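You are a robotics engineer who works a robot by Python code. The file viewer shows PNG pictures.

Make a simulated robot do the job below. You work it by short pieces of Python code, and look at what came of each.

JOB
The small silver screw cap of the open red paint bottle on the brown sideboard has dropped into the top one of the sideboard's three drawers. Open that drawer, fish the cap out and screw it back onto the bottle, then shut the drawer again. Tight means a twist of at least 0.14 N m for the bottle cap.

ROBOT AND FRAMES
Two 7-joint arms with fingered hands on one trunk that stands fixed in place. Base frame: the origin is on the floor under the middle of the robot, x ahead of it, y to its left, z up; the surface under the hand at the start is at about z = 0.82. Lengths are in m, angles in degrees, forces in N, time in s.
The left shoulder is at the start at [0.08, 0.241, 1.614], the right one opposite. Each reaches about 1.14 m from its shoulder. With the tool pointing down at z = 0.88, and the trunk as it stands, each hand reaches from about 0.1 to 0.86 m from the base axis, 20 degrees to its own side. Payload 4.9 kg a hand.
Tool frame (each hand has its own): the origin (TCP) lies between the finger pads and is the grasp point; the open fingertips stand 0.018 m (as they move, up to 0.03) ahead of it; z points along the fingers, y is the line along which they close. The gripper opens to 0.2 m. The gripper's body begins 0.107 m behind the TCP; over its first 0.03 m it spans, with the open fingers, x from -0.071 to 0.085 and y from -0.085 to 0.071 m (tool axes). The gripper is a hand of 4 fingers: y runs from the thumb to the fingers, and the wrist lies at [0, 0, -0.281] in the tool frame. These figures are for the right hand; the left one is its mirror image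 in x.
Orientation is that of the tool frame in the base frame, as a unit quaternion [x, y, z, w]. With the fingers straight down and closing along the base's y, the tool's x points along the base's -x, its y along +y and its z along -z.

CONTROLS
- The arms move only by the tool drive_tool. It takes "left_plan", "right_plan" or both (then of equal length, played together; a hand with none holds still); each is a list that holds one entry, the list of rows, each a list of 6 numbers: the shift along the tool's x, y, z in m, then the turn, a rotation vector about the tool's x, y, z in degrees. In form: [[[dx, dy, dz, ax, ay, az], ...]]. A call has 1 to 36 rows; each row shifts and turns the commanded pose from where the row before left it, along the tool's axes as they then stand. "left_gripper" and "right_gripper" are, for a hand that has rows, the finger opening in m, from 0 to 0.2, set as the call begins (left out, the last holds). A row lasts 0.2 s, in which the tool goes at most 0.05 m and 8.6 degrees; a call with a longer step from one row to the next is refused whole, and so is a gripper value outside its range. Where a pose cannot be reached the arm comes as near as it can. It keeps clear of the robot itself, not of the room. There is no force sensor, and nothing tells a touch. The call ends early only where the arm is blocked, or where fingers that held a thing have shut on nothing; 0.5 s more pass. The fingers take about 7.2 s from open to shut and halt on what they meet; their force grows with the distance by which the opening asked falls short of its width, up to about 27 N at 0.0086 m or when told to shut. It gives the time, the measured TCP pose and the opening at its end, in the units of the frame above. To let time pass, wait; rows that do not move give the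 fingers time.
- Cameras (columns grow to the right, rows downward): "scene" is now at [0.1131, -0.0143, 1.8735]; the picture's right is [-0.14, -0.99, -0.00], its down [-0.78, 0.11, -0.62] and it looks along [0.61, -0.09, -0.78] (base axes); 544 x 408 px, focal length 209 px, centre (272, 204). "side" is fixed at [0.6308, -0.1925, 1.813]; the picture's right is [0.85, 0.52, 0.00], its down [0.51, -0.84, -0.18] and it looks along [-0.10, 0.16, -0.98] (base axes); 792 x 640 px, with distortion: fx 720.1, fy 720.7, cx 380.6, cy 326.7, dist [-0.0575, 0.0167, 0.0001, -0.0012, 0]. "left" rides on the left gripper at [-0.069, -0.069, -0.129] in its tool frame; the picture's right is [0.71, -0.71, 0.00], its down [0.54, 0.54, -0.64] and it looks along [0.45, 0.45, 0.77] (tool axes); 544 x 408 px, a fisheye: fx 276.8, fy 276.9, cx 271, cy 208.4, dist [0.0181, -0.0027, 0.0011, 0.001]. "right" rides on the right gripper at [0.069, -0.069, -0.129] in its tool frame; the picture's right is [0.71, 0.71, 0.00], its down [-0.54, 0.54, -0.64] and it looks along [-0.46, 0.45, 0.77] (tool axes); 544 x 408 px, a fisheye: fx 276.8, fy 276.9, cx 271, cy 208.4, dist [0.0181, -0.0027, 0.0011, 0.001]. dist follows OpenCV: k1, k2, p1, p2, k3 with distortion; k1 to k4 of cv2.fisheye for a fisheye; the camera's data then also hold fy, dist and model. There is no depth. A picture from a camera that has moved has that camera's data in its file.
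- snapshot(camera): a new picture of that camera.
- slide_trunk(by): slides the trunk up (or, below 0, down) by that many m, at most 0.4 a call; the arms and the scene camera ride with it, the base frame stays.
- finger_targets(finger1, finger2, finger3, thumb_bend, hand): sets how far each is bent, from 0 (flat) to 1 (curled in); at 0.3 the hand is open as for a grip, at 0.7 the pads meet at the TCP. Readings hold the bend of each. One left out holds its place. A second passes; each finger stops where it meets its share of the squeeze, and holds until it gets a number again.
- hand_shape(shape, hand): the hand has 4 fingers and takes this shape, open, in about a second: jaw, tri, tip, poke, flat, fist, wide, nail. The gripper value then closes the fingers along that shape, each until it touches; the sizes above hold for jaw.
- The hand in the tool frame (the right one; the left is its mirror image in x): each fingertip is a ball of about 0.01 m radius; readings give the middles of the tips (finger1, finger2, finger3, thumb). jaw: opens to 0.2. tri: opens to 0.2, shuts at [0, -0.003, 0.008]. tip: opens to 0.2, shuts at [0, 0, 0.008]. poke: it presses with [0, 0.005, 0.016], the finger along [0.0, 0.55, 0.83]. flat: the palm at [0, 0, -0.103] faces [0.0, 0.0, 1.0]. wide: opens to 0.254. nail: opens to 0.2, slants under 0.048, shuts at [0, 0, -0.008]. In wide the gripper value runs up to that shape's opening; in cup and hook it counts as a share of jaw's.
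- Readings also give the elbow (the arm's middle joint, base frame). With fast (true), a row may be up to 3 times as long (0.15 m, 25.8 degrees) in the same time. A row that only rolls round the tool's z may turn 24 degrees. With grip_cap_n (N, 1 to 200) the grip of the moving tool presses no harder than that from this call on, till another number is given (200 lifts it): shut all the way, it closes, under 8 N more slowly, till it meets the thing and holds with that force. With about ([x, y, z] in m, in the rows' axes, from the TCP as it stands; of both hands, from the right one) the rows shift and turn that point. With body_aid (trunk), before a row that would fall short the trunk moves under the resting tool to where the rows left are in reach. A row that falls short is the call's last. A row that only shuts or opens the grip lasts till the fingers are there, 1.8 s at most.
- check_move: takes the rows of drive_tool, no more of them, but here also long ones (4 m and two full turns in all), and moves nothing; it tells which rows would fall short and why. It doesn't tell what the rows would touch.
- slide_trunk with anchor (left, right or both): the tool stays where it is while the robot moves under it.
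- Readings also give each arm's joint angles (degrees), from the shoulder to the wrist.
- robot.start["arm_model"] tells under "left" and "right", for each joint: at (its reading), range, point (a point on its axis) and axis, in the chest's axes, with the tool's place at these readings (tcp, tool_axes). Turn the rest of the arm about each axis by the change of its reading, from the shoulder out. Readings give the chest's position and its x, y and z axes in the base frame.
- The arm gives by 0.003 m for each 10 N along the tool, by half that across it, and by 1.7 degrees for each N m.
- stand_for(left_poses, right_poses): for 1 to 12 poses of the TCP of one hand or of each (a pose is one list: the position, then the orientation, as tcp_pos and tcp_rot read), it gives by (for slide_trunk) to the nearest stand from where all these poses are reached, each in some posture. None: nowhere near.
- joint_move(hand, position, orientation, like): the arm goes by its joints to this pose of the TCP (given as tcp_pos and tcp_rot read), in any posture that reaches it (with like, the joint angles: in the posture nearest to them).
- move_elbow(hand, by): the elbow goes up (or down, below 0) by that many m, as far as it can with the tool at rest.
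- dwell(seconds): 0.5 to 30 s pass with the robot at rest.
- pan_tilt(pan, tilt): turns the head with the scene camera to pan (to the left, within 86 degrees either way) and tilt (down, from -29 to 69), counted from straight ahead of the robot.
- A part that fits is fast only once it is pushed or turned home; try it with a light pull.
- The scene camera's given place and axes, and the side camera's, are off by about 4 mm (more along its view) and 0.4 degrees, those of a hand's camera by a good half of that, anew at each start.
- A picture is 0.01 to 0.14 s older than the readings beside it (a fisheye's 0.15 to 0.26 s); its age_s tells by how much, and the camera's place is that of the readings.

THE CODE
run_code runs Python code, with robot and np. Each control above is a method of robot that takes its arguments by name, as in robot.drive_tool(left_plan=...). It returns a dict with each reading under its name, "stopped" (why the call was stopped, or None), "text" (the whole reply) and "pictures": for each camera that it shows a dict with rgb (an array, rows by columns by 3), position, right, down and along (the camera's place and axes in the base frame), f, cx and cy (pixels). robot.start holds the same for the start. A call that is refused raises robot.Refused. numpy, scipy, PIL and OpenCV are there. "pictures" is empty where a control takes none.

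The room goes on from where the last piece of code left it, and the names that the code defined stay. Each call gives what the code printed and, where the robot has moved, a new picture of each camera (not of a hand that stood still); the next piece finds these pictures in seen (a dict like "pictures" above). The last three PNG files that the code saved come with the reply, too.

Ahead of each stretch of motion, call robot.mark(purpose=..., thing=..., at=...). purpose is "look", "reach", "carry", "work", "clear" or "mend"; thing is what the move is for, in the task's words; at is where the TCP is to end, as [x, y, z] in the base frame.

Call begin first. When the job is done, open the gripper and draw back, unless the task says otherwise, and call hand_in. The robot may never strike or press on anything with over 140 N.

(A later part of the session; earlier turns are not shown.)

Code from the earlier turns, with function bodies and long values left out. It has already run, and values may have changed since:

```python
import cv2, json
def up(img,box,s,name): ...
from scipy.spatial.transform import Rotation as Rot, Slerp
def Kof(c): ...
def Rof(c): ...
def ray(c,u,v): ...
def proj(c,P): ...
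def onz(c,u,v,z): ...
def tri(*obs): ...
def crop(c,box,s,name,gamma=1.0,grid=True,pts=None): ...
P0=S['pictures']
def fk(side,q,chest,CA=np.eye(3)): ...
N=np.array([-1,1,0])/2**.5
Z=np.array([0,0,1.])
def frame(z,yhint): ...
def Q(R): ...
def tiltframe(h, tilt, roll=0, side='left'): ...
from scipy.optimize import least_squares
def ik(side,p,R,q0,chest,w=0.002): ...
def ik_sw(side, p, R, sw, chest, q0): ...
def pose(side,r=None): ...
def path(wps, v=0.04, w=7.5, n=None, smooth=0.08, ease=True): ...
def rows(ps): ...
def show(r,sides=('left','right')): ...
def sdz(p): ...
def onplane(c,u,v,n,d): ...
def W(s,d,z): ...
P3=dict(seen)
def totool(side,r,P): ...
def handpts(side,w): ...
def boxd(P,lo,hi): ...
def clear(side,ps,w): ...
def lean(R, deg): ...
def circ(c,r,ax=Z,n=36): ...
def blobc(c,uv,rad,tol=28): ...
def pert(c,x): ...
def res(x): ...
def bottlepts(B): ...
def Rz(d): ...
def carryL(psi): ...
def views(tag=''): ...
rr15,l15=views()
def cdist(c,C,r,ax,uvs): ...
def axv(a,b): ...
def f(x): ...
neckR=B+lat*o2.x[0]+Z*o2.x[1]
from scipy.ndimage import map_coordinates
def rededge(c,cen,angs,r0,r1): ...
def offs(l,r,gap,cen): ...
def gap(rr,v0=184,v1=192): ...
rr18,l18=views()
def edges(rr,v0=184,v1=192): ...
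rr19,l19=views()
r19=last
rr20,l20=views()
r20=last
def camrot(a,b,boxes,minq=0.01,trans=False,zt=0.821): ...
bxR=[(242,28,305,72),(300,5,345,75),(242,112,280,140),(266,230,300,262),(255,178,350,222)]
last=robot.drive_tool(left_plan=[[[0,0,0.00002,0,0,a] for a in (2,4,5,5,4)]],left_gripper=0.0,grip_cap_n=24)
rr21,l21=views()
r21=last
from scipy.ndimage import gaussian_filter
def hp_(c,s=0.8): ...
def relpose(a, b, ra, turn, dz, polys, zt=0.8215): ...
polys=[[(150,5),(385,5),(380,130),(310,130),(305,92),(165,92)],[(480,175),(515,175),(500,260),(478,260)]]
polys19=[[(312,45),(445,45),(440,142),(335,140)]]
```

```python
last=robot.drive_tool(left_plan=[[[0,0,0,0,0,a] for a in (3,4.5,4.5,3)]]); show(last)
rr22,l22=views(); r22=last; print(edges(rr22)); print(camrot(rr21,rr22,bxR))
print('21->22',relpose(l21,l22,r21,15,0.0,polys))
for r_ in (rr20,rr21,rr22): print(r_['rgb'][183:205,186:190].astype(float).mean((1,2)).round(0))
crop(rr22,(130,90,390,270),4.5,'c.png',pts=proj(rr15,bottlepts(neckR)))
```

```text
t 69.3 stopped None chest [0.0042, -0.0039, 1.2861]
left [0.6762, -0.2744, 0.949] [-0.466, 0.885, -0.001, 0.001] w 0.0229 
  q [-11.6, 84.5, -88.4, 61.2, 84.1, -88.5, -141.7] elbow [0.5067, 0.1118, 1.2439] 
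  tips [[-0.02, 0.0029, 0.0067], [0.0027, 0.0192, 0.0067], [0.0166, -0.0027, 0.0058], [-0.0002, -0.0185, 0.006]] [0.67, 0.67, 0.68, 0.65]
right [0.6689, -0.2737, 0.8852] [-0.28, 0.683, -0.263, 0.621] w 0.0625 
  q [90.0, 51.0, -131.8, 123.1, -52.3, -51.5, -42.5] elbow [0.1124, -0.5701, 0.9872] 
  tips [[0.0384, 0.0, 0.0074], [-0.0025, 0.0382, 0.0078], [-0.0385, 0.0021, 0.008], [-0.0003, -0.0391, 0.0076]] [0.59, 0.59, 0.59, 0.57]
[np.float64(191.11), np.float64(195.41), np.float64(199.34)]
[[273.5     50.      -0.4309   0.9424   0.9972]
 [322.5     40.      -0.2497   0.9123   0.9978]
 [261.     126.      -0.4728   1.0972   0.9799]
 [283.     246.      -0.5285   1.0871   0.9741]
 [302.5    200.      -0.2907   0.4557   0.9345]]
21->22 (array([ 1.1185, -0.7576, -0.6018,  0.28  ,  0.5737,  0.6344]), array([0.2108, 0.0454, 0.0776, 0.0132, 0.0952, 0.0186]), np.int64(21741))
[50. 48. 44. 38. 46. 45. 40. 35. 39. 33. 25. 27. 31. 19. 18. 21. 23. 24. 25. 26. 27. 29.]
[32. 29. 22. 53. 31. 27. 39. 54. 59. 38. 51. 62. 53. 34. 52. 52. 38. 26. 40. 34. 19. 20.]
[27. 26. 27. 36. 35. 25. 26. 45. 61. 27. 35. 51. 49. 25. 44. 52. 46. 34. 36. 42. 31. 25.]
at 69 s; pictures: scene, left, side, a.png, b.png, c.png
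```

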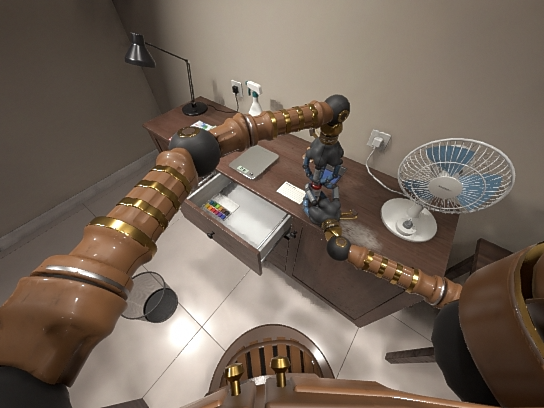

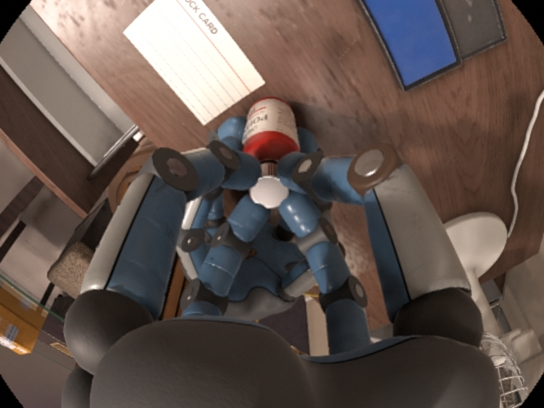

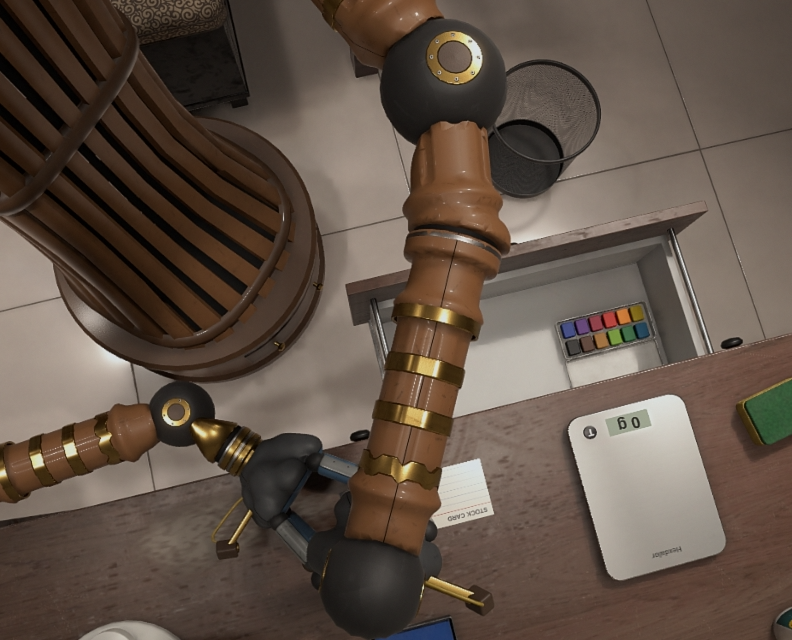

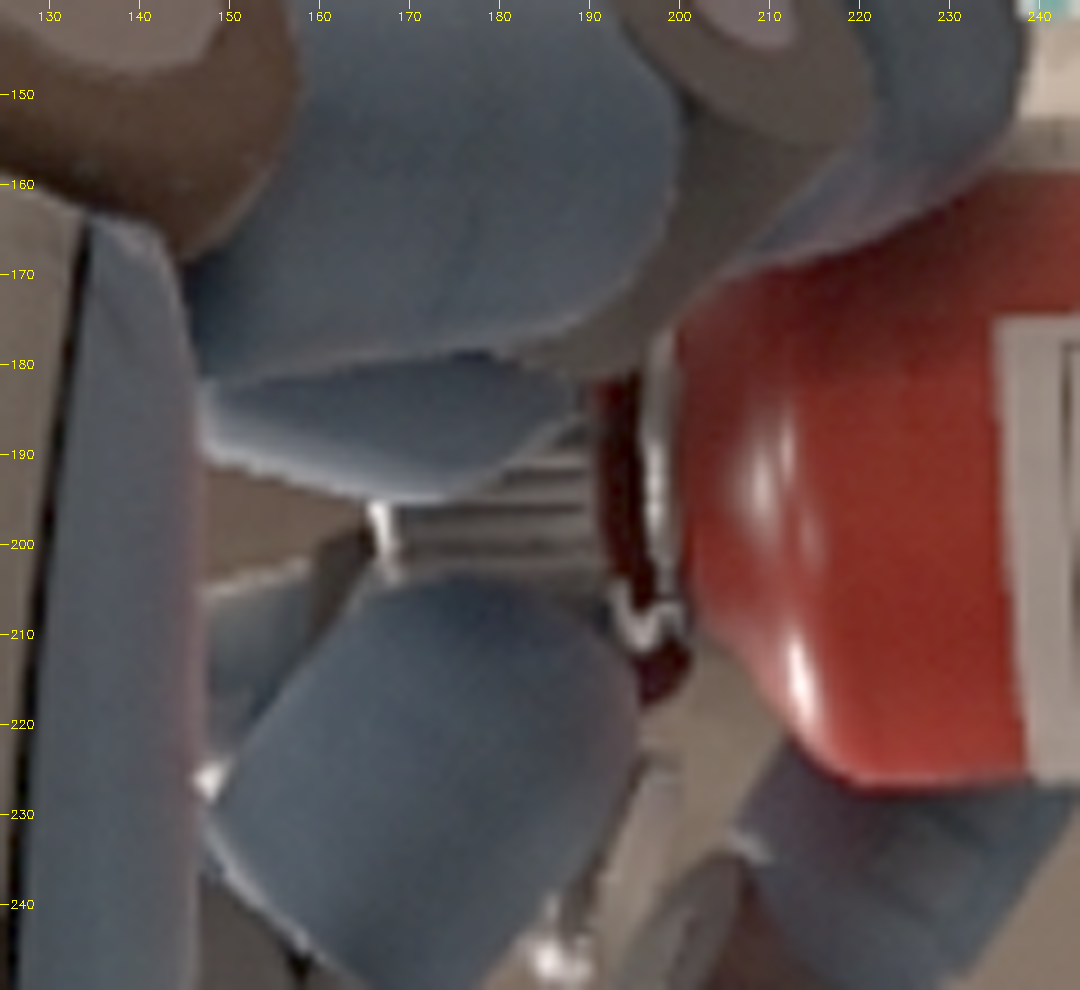

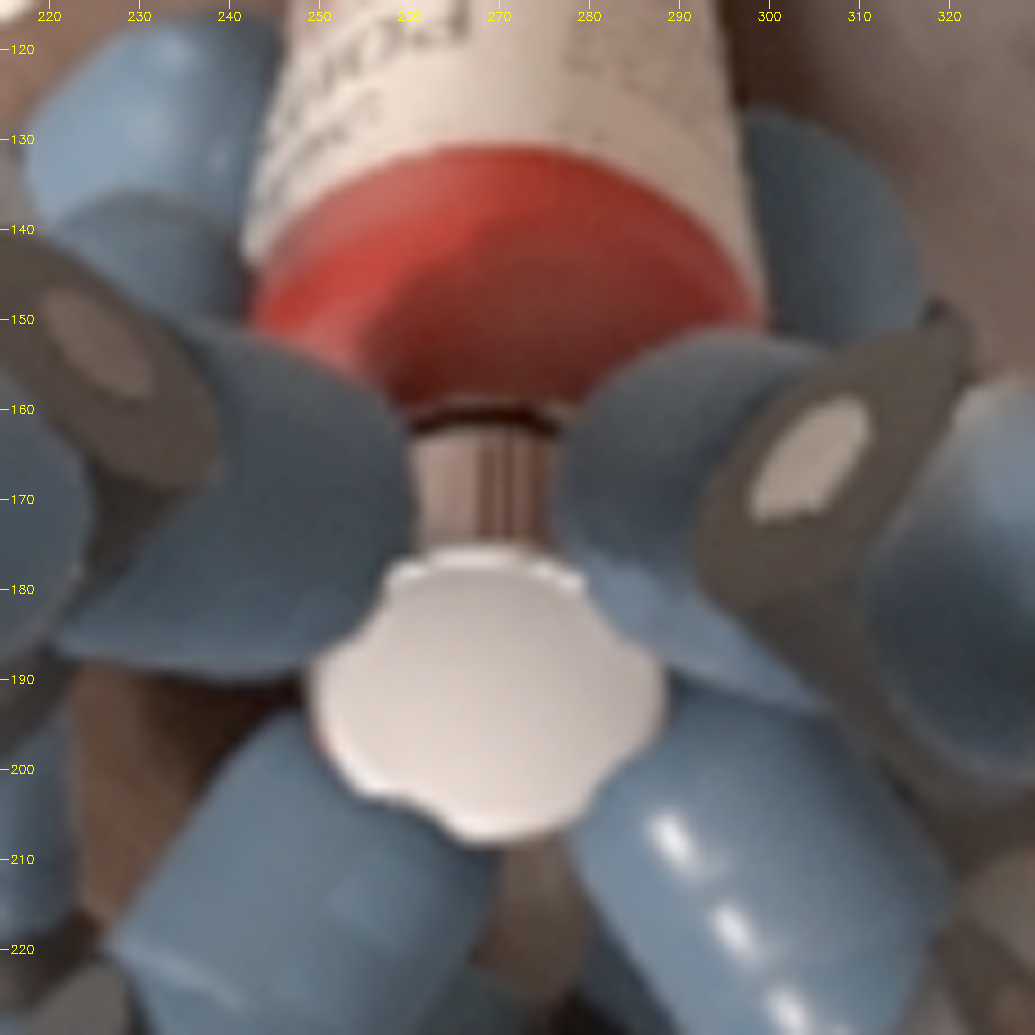

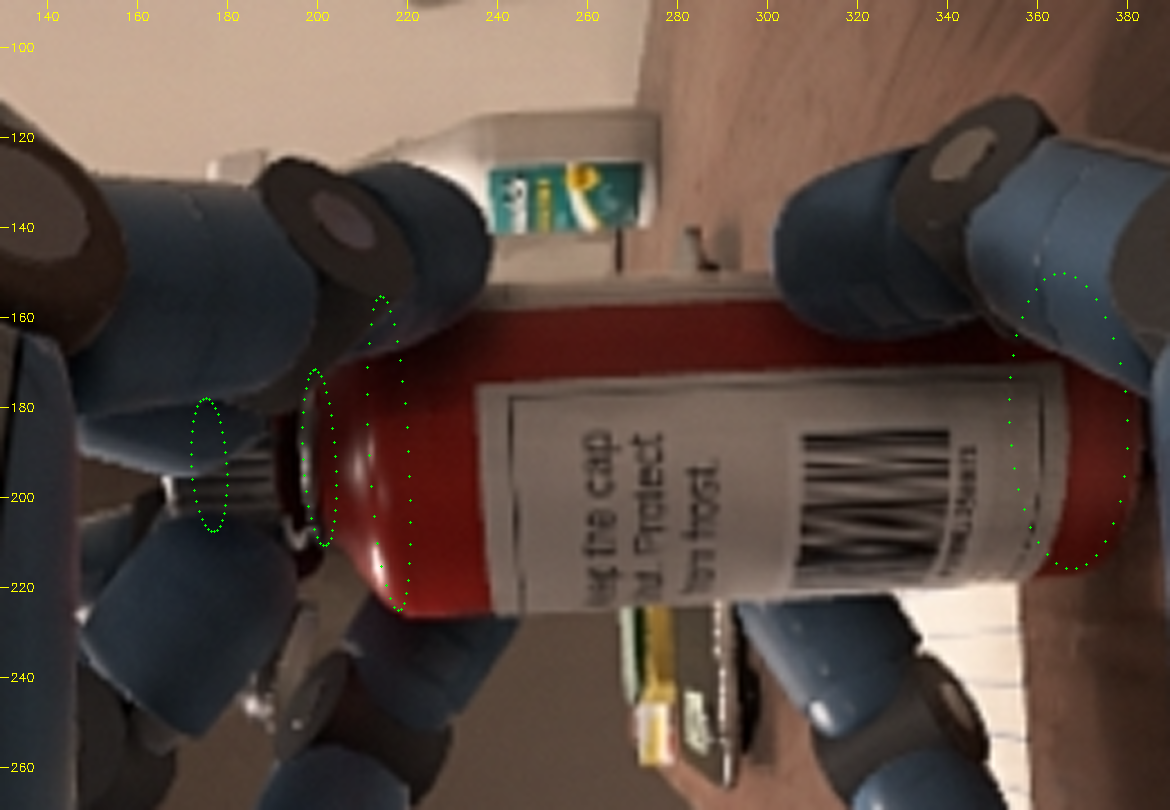

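```python
p,R=pose('left')
robot.mark(purpose='clear',thing='silver screw cap',at=(p+0.05*Z).tolist())
last=robot.drive_tool(left_plan=[[[0]*6]],left_gripper=0.034); show(last)
rr23,l23=views(); r23=last; print(edges(rr23)); print(camrot(rr22,rr23,bxR))
print('spring-back',relpose(l22,l23,r22,0,0.0,polys))
for ro in (90,-90): print(ro,sdz(tiltframe(-N,30,ro)@np.array([-0.069,-0.069,0])))
```

```text
t 70.6 stopped None chest [0.004, -0.0036, 1.2862]
left [0.6754, -0.2741, 0.9508] [-0.462, 0.887, 0.0, 0.002] w 0.033 
  q [-11.7, 84.6, -88.4, 60.9, 84.1, -88.6, -142.3] elbow [0.5087, 0.1101, 1.2431] 
  tips [[-0.0253, 0.0022, 0.0083], [0.0015, 0.0257, 0.0078], [0.0248, -0.0011, 0.0074], [-0.0001, -0.0253, 0.0071]] [0.63, 0.64, 0.64, 0.63]
right [0.6683, -0.2726, 0.8859] [-0.283, 0.681, -0.258, 0.624] w 0.0622 
  q [90.1, 51.4, -131.9, 123.0, -52.5, -50.6, -41.9] elbow [0.1104, -0.5735, 0.9863] 
  tips [[0.0384, 0.0, 0.0074], [-0.0025, 0.0382, 0.0078], [-0.0385, 0.0021, 0.008], [-0.0003, -0.0391, 0.0076]] [0.59, 0.59, 0.59, 0.57]
[np.float64(191.92), np.float64(195.08), np.float64(199.33)]
[[273.5     50.       0.1177  -2.472    0.9966]
 [322.5     40.       0.2548  -2.1702   0.9978]
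 [261.     126.       0.1825  -2.7721   0.9771]
 [283.     246.       0.1526  -2.8428   0.9785]
 [302.5    200.       0.2641  -1.5948   0.9377]]
spring-back (array([-0.2954,  0.2041,  1.0293, -0.3299, -0.2917, -0.998 ]), array([0.0756, 0.0347, 0.0544, 0.0128, 0.0308, 0.0043]), np.int64(25075))
90 [-0.0976 -0.      0.    ]
-90 [ 0.0976 -0.      0.    ]
at 71 s; pictures: scene, left, side, a.png, b.png
```

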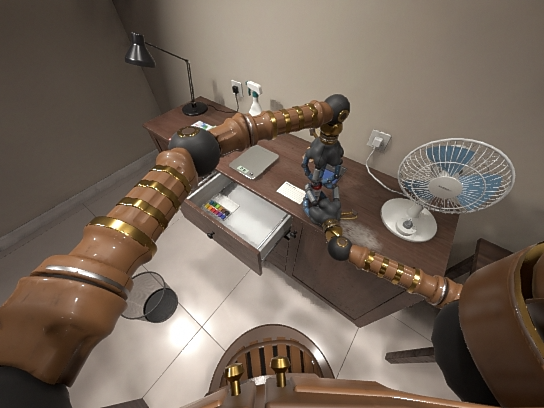

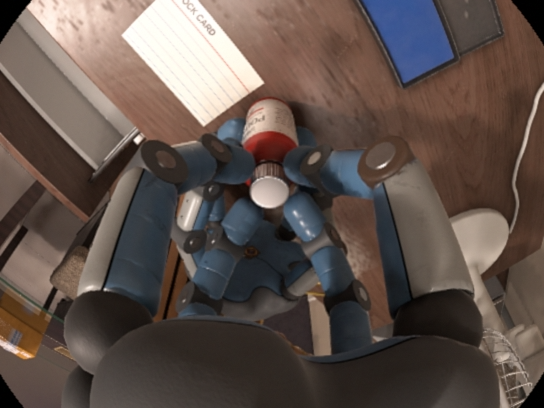

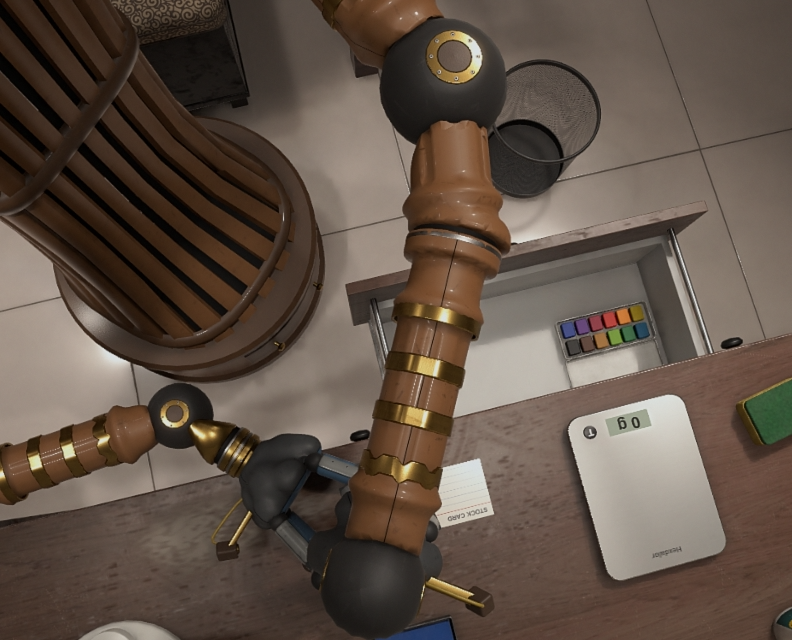

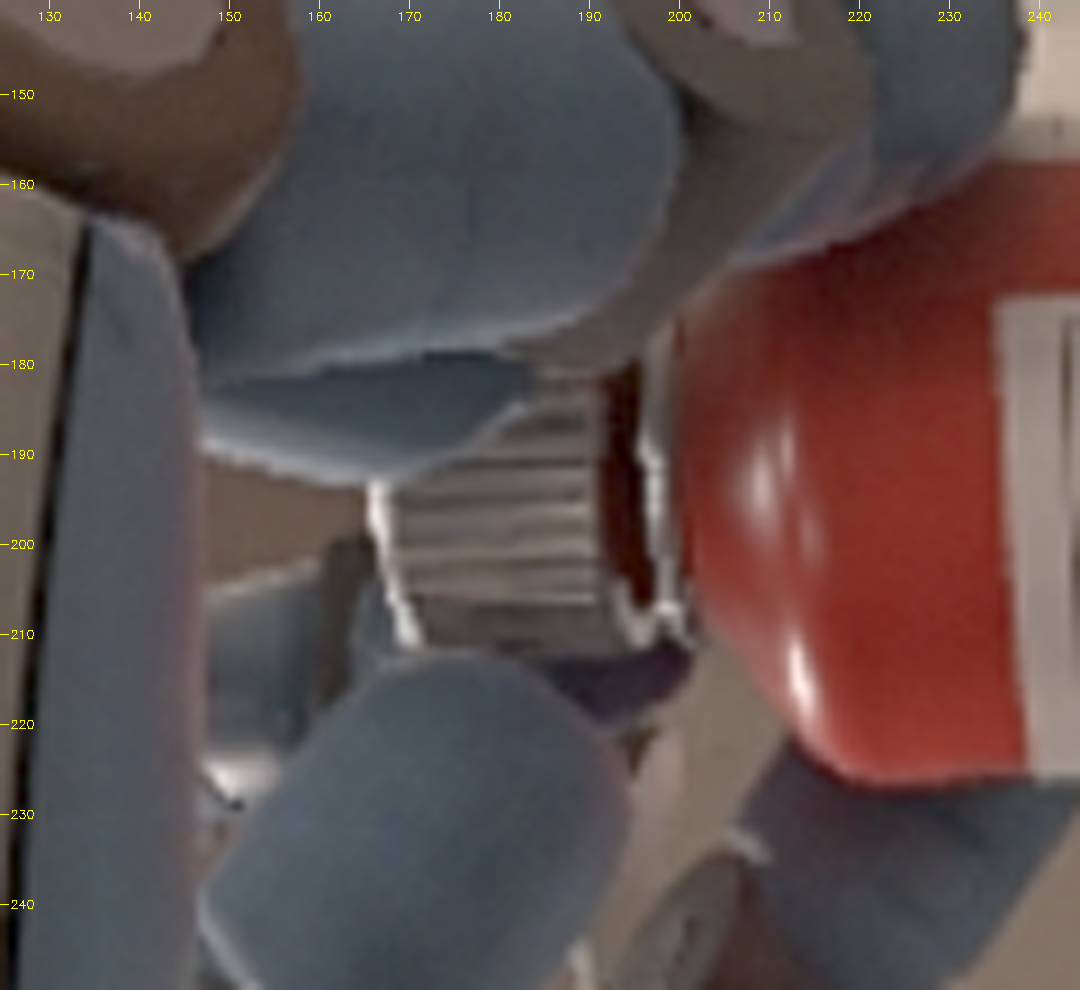

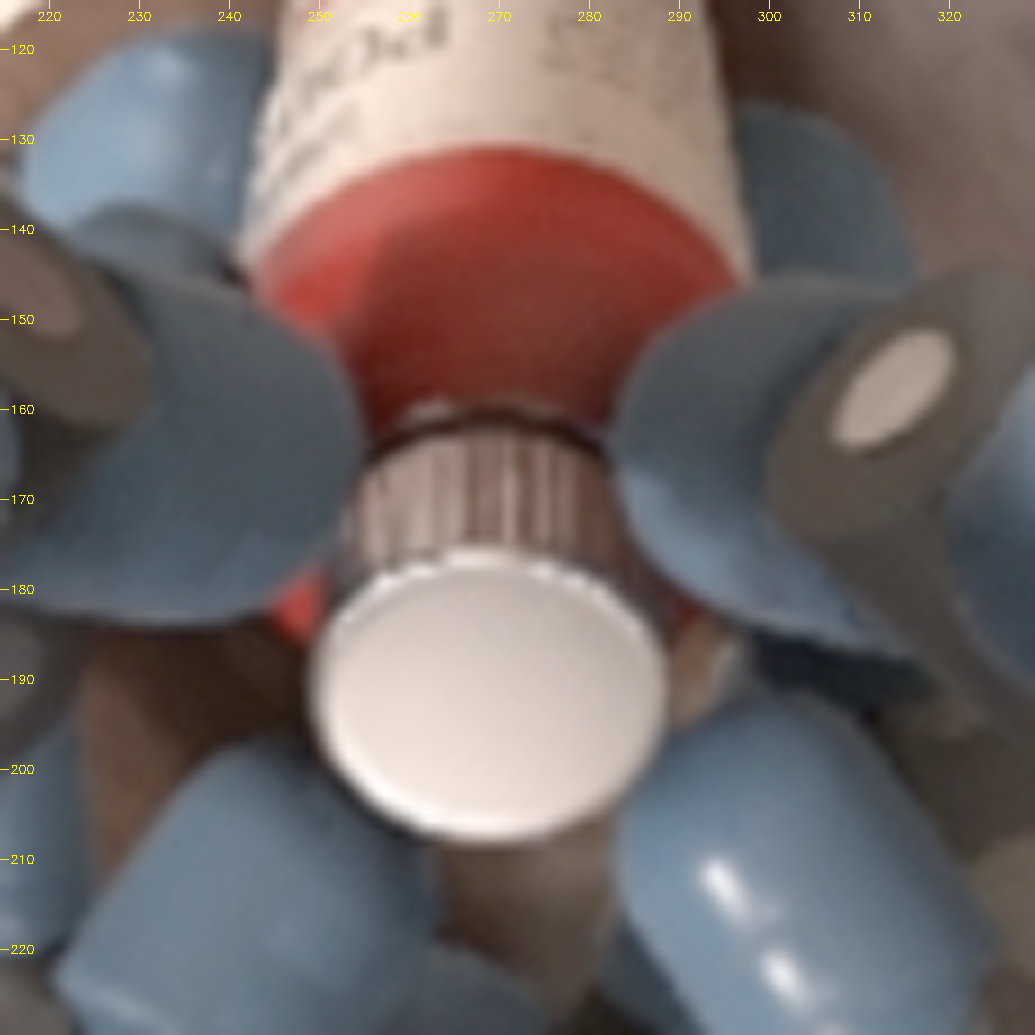

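```python
pL,RL=pose('left'); pR,RR=pose('right')
Rq=tiltframe(-N,30,-90); sl=Slerp([0,1],Rot.from_matrix([RL,Rq]))
def wayL(start): return [start,(W(0.40,-0.55,0.995),sl(0.15).as_matrix()),(W(0.57,-0.29,0.90),sl(0.7).as_matrix()),(W(0.6,-0.245,0.79),sl(0.95).as_matrix()),(W(0.6,-0.255,0.738),Rq),(W(0.6,-0.29,0.738),Rq)]
Rr_=tiltframe([1,0,0],10,90,'right')
def wayR(start): return [start,(start[0]+[-0.05,0,0.008],start[1]),(np.array([0.545,-0.272,0.925]),Rr_)]
a1=path([(pL,RL),(pL+0.04*Z,RL)],n=5)
a2=path(wayL(a1[-1]),v=0.036,smooth=0.04); n=len(a2)-1
b2=path(wayR((pR,RR)),n=n,smooth=0.05)
clear('left',a2,0.02)
print(n,robot.check_move(left_plan=[rows(a1)+rows(a2)+rows([a2[-1],(W(0.6,-0.547,0.738),Rq)])],right_plan=[[[0]*6]*5+rows(b2)+[[0]*6]])['text'])
```

```text
[ 0.284 -0.671  0.991] {'panel': 0.351, 'wall': 0.378, 'board': 0.152}
[ 0.292 -0.663  0.991] {'panel': 0.343, 'wall': 0.37, 'board': 0.152}
[ 0.31  -0.644  0.992] {'panel': 0.327, 'wall': 0.355, 'board': 0.152}
[ 0.334 -0.619  0.993] {'panel': 0.307, 'wall': 0.336, 'board': 0.152}
[ 0.358 -0.593  0.993] {'panel': 0.288, 'wall': 0.319, 'board': 0.153}
[ 0.382 -0.568  0.993] {'panel': 0.27, 'wall': 0.303, 'board': 0.152}
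[ 0.404 -0.542  0.99 ] {'panel': 0.249, 'wall': 0.285, 'board': 0.15}
[ 0.423 -0.514  0.982] {'panel': 0.225, 'wall': 0.263, 'board': 0.146}
[ 0.441 -0.487  0.972] {'panel': 0.2, 'wall': 0.24, 'board': 0.144}
[ 0.46  -0.459  0.962] {'panel': 0.176, 'wall': 0.22, 'board': 0.146}
[ 0.478 -0.431  0.951] {'panel': 0.154, 'wall': 0.201, 'board': 0.153}
[ 0.496 -0.403  0.941] {'panel': 0.134, 'wall': 0.184, 'board': 0.165}
[ 0.514 -0.375  0.931] {'panel': 0.117, 'wall': 0.171, 'board': 0.181}
[ 0.533 -0.347  0.921] {'panel': 0.105, 'wall': 0.16, 'board': 0.2}
[ 0.55 -0.32  0.91] {'panel': 0.095, 'wall': 0.151, 'board': 0.221}
[ 0.566 -0.296  0.894] {'panel': 0.085, 'wall': 0.142, 'board': 0.238}
[ 0.578 -0.279  0.869] {'panel': 0.071, 'wall': 0.125, 'board': 0.25}
[ 0.586 -0.265  0.839] {'panel': 0.06, 'wall': 0.107, 'board': 0.259}
[ 0.594 -0.255  0.808] {'panel': 0.05, 'wall': 0.093, 'board': 0.27}
[ 0.599 -0.252  0.776] {'panel': 0.049, 'wall': 0.078, 'board': 0.274}
[ 0.6   -0.262  0.751] {'panel': 0.038, 'wall': 0.058, 'board': 0.263}
[ 0.6   -0.28   0.741] {'panel': 0.021, 'wall': 0.038, 'board': 0.246}
[ 0.6   -0.29   0.738] {'panel': 0.011, 'wall': 0.028, 'board': 0.236}
22 every row is in reach
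left fingertips at the last pose, as now bent (base frame): [[0.822, 0.052, 0.716], [0.797, 0.025, 0.718], [0.81, 0.015, 0.749], [0.834, 0.039, 0.748]]
right fingertips at the last pose, as now bent (base frame): [[0.548, -0.3, 0.896], [0.548, -0.245, 0.898], [0.557, -0.245, 0.948], [0.557, -0.301, 0.95]]
at 71 s; pictures: scene, side
```

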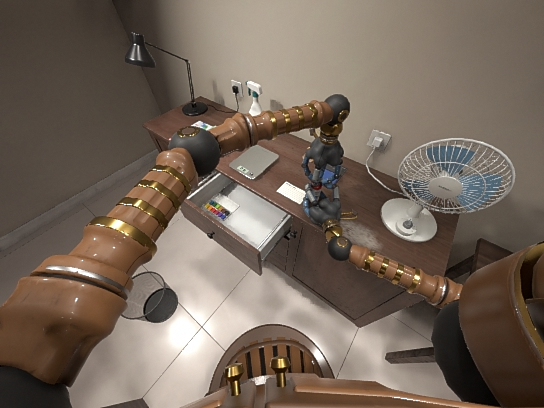

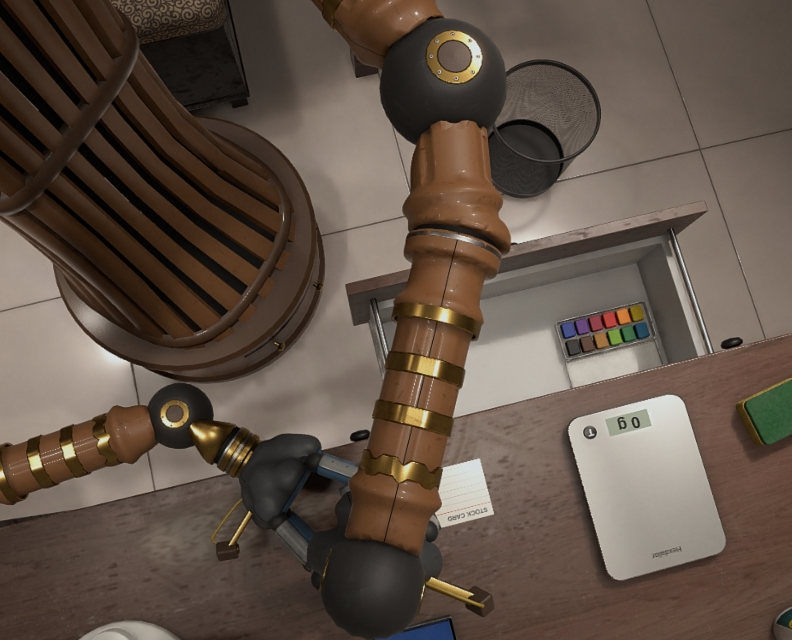

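```python
robot.mark(purpose='clear',thing='red paint bottle',at=[0.545,-0.272,0.925])
last=robot.drive_tool(left_plan=[rows(a1)],right_plan=[[[0]*6]*5],right_gripper=0.076); show(last)
assert last['right_gripper_width']>0.072 and last['stopped'] is None
robot.mark(purpose='reach',thing='top drawer',at=a2[-1][0].tolist())
last=robot.drive_tool(left_plan=[rows(a2)],right_plan=[rows(b2)],left_gripper=0.012); show(last); print(sdz(pose('left')[0]))
rr24=robot.snapshot(camera='right')['pictures']['right']
crop(rr24,(220,70,380,160),7,'a.png',gamma=0.8)
```

```text
t 72.0 stopped None chest [0.0046, -0.0046, 1.2876]
left [0.6756, -0.275, 0.9894] [-0.462, 0.887, 0.0, 0.001] w 0.0349 
  q [-11.6, 87.2, -87.3, 61.5, 85.9, -90.9, -142.0] elbow [0.5101, 0.1125, 1.2685] 
  tips [[-0.0272, -0.0007, 0.0083], [0.0001, 0.0277, 0.0076], [0.0271, 0.0005, 0.0082], [0.0004, -0.0254, 0.0083]] [0.63, 0.63, 0.63, 0.63]
right [0.6684, -0.2728, 0.8857] [-0.283, 0.681, -0.258, 0.624] w 0.0751 
  q [90.2, 51.4, -131.9, 122.9, -52.7, -50.6, -41.7] elbow [0.1104, -0.5735, 0.9863] 
  tips [[0.0481, 0.0003, 0.0086], [-0.0003, 0.0473, 0.0081], [-0.0476, -0.001, 0.0085], [0.0, -0.0478, 0.0081]] [0.55, 0.55, 0.55, 0.55]
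t 77.6 stopped None chest [0.0035, 0.0009, 1.2888]
left [0.6321, 0.2185, 0.7364] [0.613, -0.613, 0.499, 0.0] w 0.0121 
  q [82.7, 62.5, -127.4, 107.4, 64.9, -8.3, -151.6] elbow [0.1619, 0.6185, 1.0586] 
  tips [[-0.015, 0.0003, 0.0081], [0.0006, 0.0164, 0.0075], [0.0145, -0.0011, 0.0075], [-0.0006, -0.0159, 0.008]] [0.68, 0.68, 0.68, 0.67]
right [0.5456, -0.2745, 0.9243] [-0.292, 0.708, -0.246, 0.594] w 0.0751 
  q [90.8, 66.7, -145.8, 140.9, -51.8, -66.9, -38.2] elbow [0.0992, -0.6383, 1.0795] 
  tips [[0.0481, 0.0003, 0.0086], [-0.0003, 0.0473, 0.0081], [-0.0476, -0.001, 0.0085], [0.0, -0.0478, 0.0081]] [0.55, 0.55, 0.55, 0.55]
[ 0.6015 -0.2925  0.7364]
at 78 s; pictures: scene, right, left, side, a.png
```

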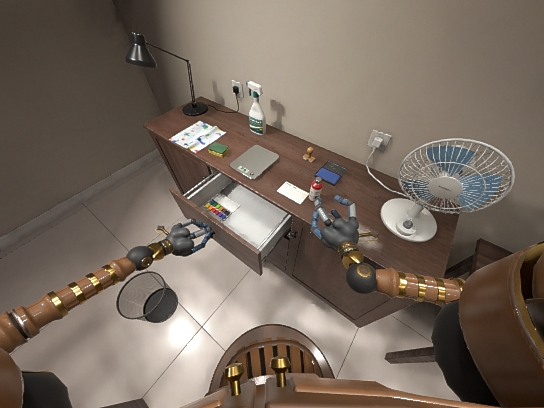

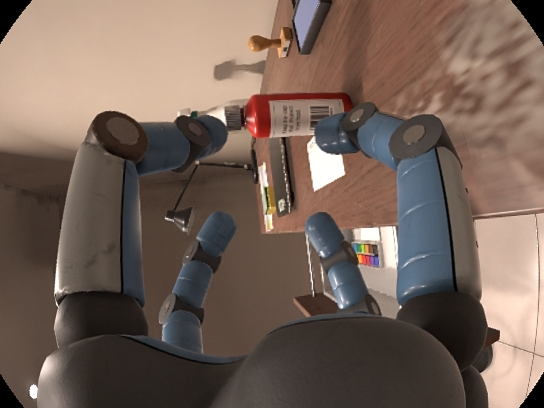

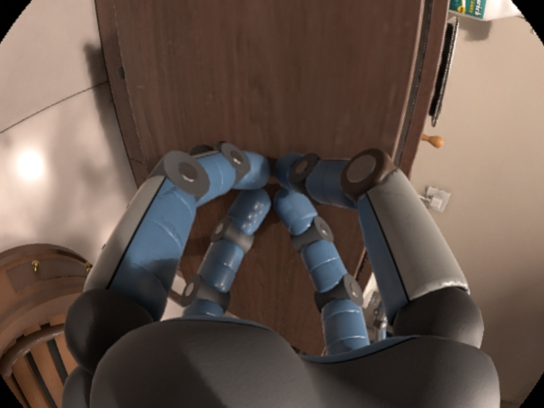

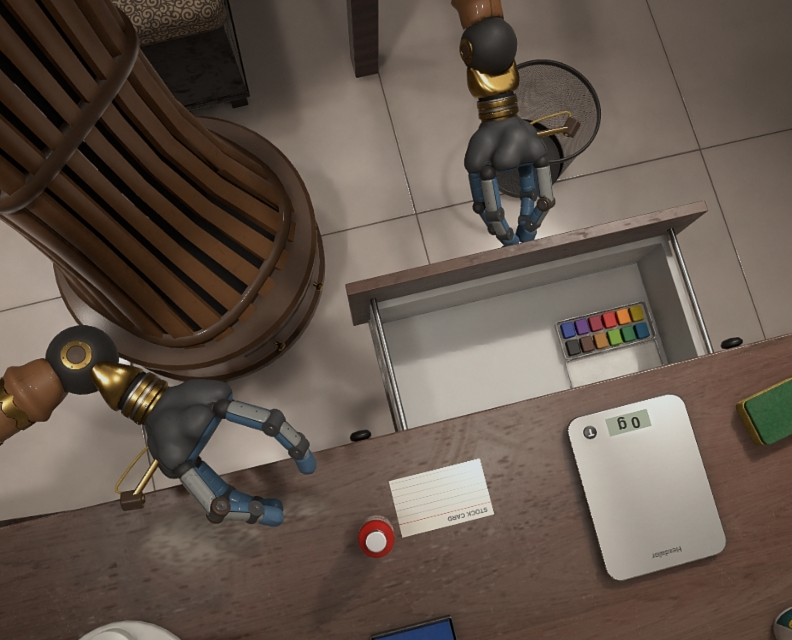

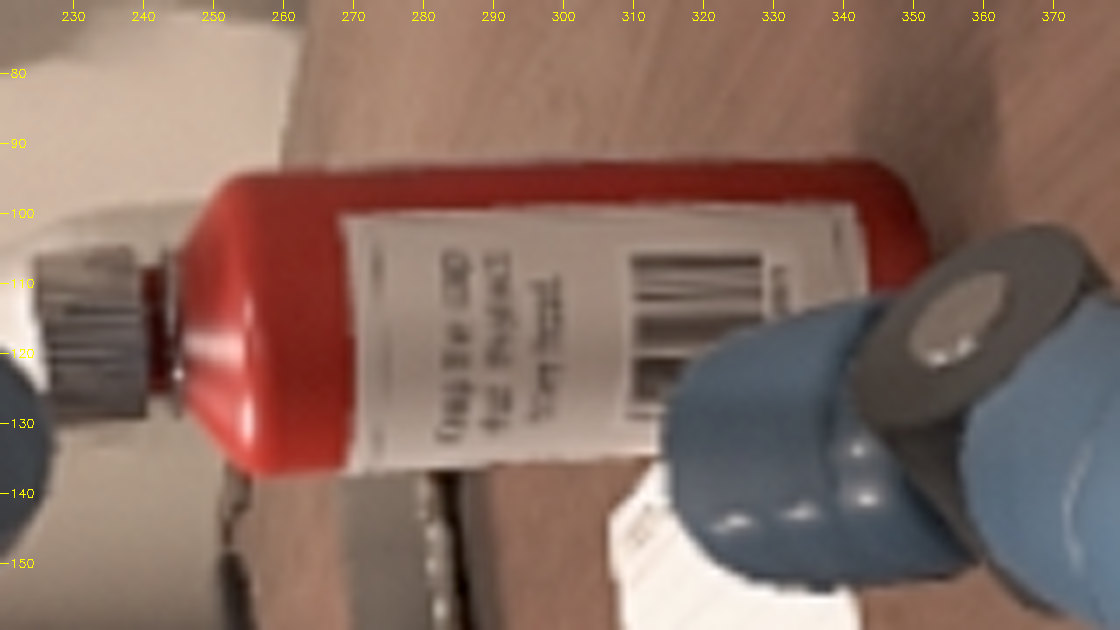

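```python
p,R=pose('left')
steps=[0.005,0.007,0.010,0.016]+[0.02]*9+[0.015,0.010,0.006,0.003,0.002]
print(sum(steps),p@N-sum(steps))
rw=[np.r_[R.T@(-N*s),0,0,0].tolist() for s in steps]
print(robot.check_move(left_plan=[rw])['text'])
robot.mark(purpose='work',thing='top drawer',at=(p-sum(steps)*N).tolist())
last=robot.drive_tool(left_plan=[rw]); show(last,['left']); p,R=pose('left'); print(sdz(p),[round(float((p+R@t)@N-0.01),4) for t in np.array(last['left_fingertips'])])
sc2=robot.snapshot(camera='scene')['pictures']['scene']
crop(np.concatenate([sc2['rgb'][160:290,190:320],P3['scene']['rgb'][160:290,190:320]],1),(0,0,260,130),5,'a.png',gamma=0.6,grid=False)
```

```text
0.254 -0.5464593646987561
every row is in reach
left fingertips at the last pose, as now bent (base frame): [[0.818, 0.046, 0.724], [0.802, 0.031, 0.723], [0.81, 0.023, 0.742], [0.826, 0.039, 0.743]]
t 81.7 stopped None chest [0.0036, 0.0019, 1.2876]
left [0.8054, 0.0456, 0.7365] [0.615, -0.612, 0.497, 0.0] w 0.0121 
  q [51.0, 46.3, -98.7, 85.7, 53.6, -21.2, -143.2] elbow [0.3133, 0.4682, 0.9763] 
  tips [[-0.0159, -0.0001, 0.0078], [0.0006, 0.0164, 0.0075], [0.0159, 0.0031, 0.0085], [0.0004, -0.0136, 0.0071]] [0.68, 0.68, 0.67, 0.68]
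[ 0.6017 -0.5373  0.7365] [-0.5483, -0.5481, -0.5592, -0.5584]
at 82 s; pictures: scene, left, side, a.png
```

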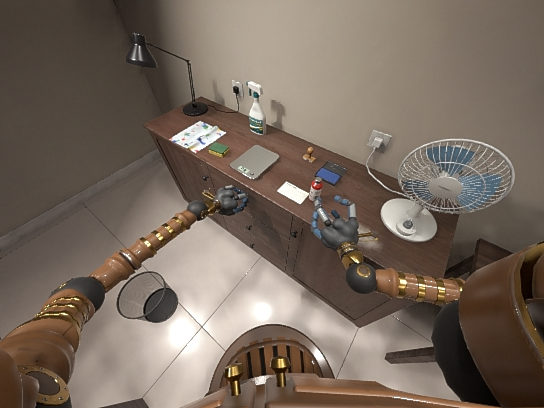

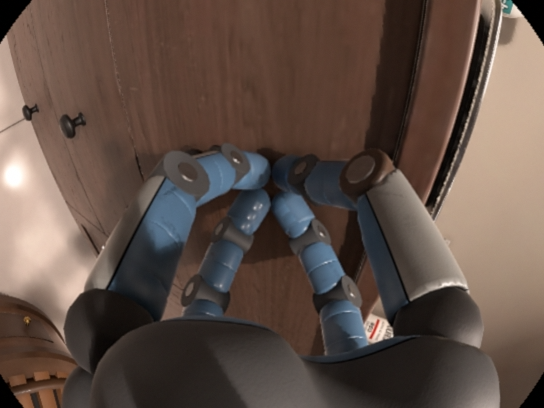

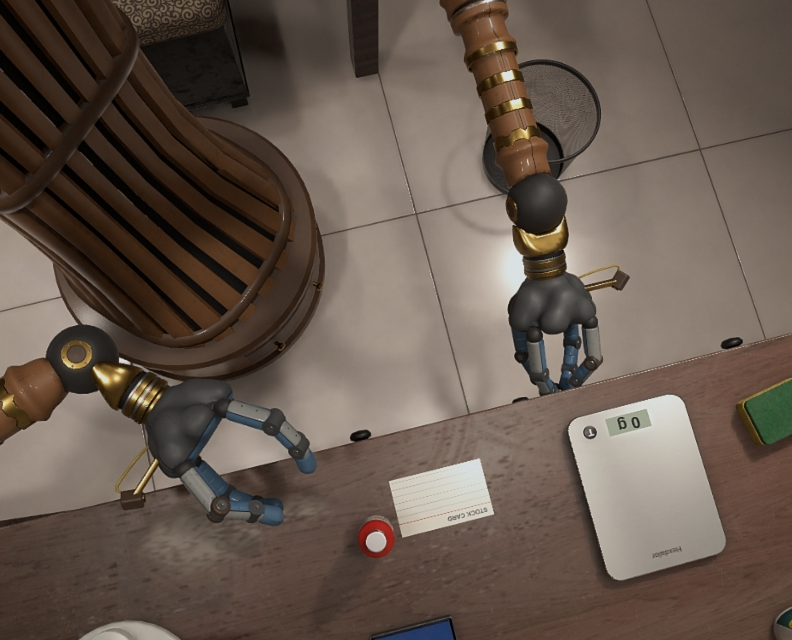

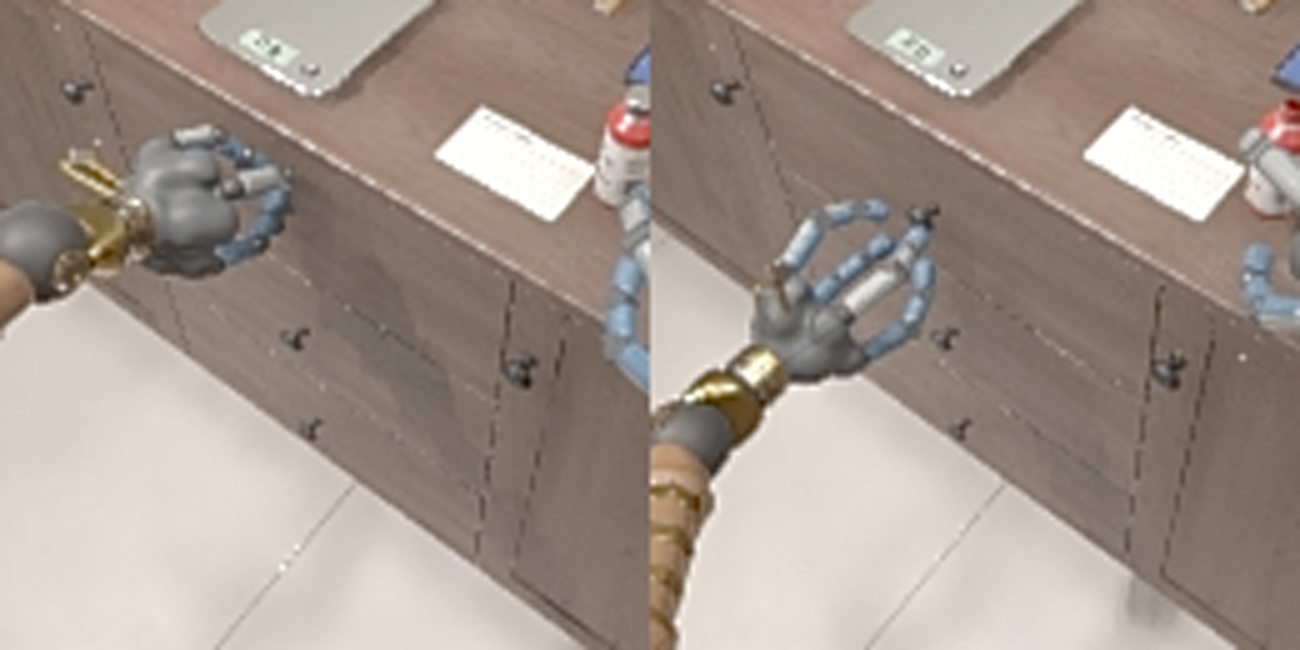

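```python
p,R=pose('left'); pe=p+0.17*N+0.05*Z
robot.mark(purpose='clear',thing='top drawer',at=pe.tolist())
last=robot.drive_tool(left_plan=[rows(path([(p,R),(pe,R)],v=0.022))],left_gripper=0.08); show(last)
se=robot.snapshot(camera='side')['pictures']['side']; sc3=robot.snapshot(camera='scene')['pictures']['scene']
print(camrot(P0['side'],se,[(535,378,565,394),(345,425,375,440),(716,333,746,349),(392,462,490,520),(570,395,700,470),(736,385,790,445)]))
crop(np.concatenate([se['rgb'][360:420,490:590],P0['side']['rgb'][360:420,490:590]],1),(0,0,200,60),6,'a.png',grid=False)
crop(np.concatenate([sc3['rgb'][20:300,120:520],P3['scene']['rgb'][20:300,120:520]],0),(0,0,400,560),2.5,'b.png',grid=False)
```

```text
t 84.4 stopped None chest [0.0027, 0.0013, 1.29]
left [0.6862, 0.1592, 0.7858] [0.613, -0.613, 0.499, 0.0] w 0.0816 
  q [78.8, 52.8, -114.2, 108.5, 56.3, -23.7, -145.8] elbow [0.182, 0.5731, 1.0054] 
  tips [[-0.0487, 0.0005, 0.0076], [-0.0003, 0.0505, 0.0078], [0.0507, 0.0005, 0.0074], [0.0005, -0.0503, 0.0085]] [0.54, 0.54, 0.54, 0.53]
right [0.5463, -0.2747, 0.9235] [-0.292, 0.708, -0.246, 0.594] w 0.0751 
  q [90.8, 66.6, -145.9, 140.7, -51.9, -66.9, -38.1] elbow [0.1001, -0.6392, 1.0816] 
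  tips [[0.0481, 0.0003, 0.0086], [-0.0003, 0.0473, 0.0081], [-0.0476, -0.001, 0.0085], [0.0, -0.0478, 0.0081]] [0.55, 0.55, 0.55, 0.55]
[[550.     386.       0.0114  -0.1011   0.9983]
 [360.     432.5      0.0262  -0.0588   0.998 ]
 [731.     341.       0.0532  -0.1025   0.9964]
 [441.     491.       0.0179  -0.0294   0.9983]
 [635.     432.5      0.0001   0.0413   0.999 ]
 [763.     415.       0.0361   0.0538   0.9943]]
at 84 s; pictures: scene, left, side, a.png, b.png
```

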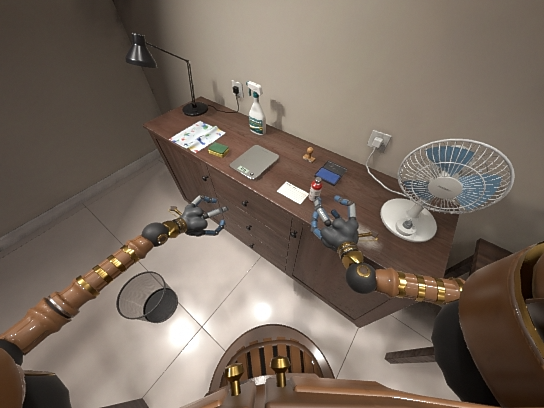

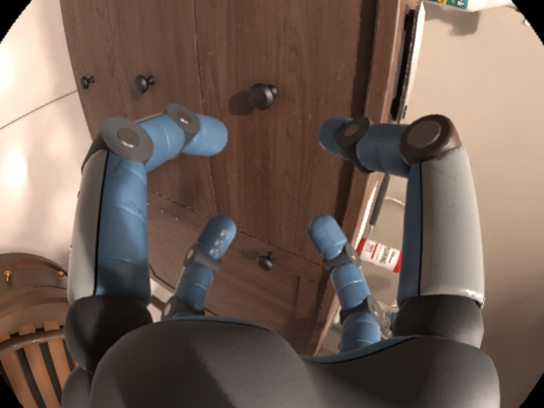

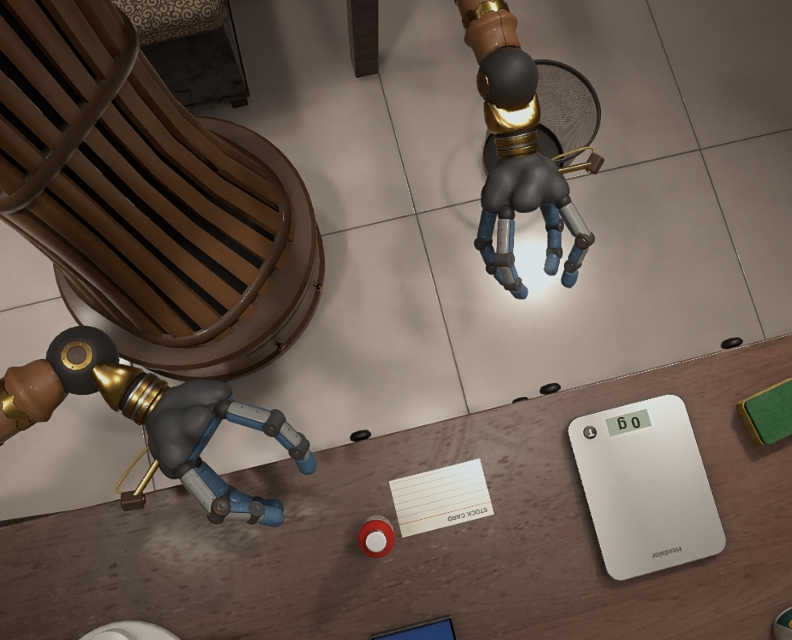

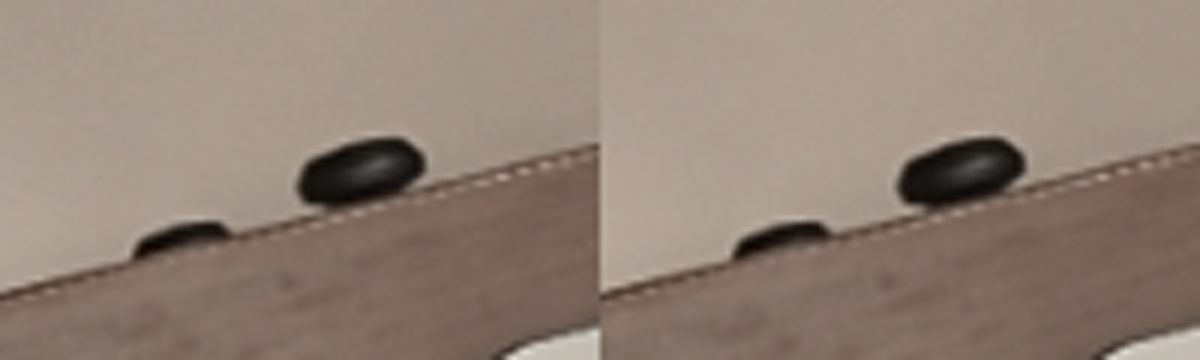

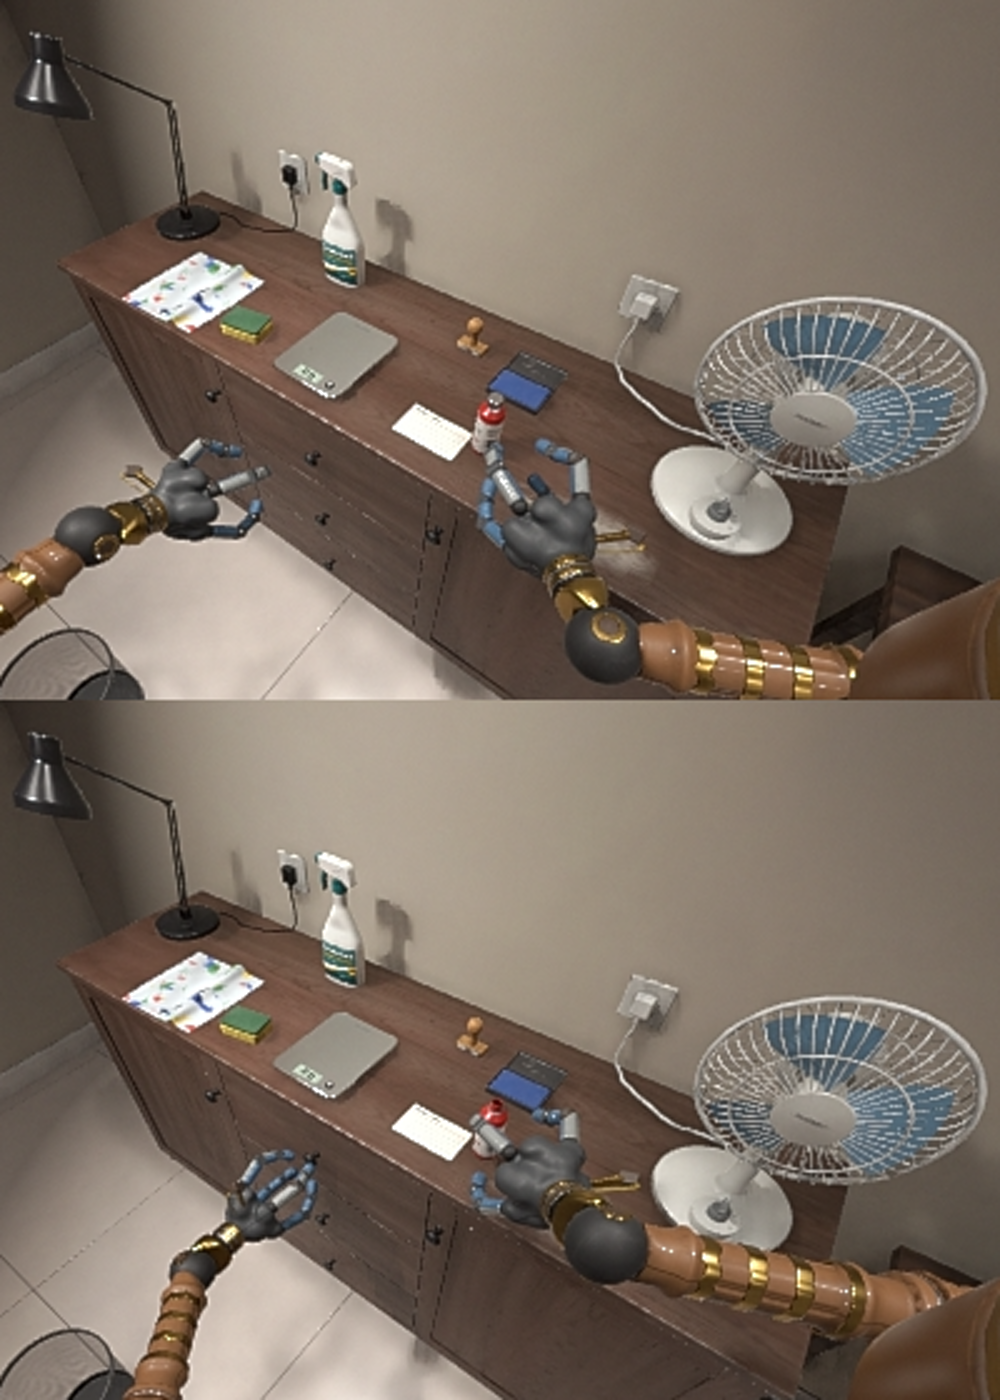

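Request:
hand_in()

```text
Handed in.
```

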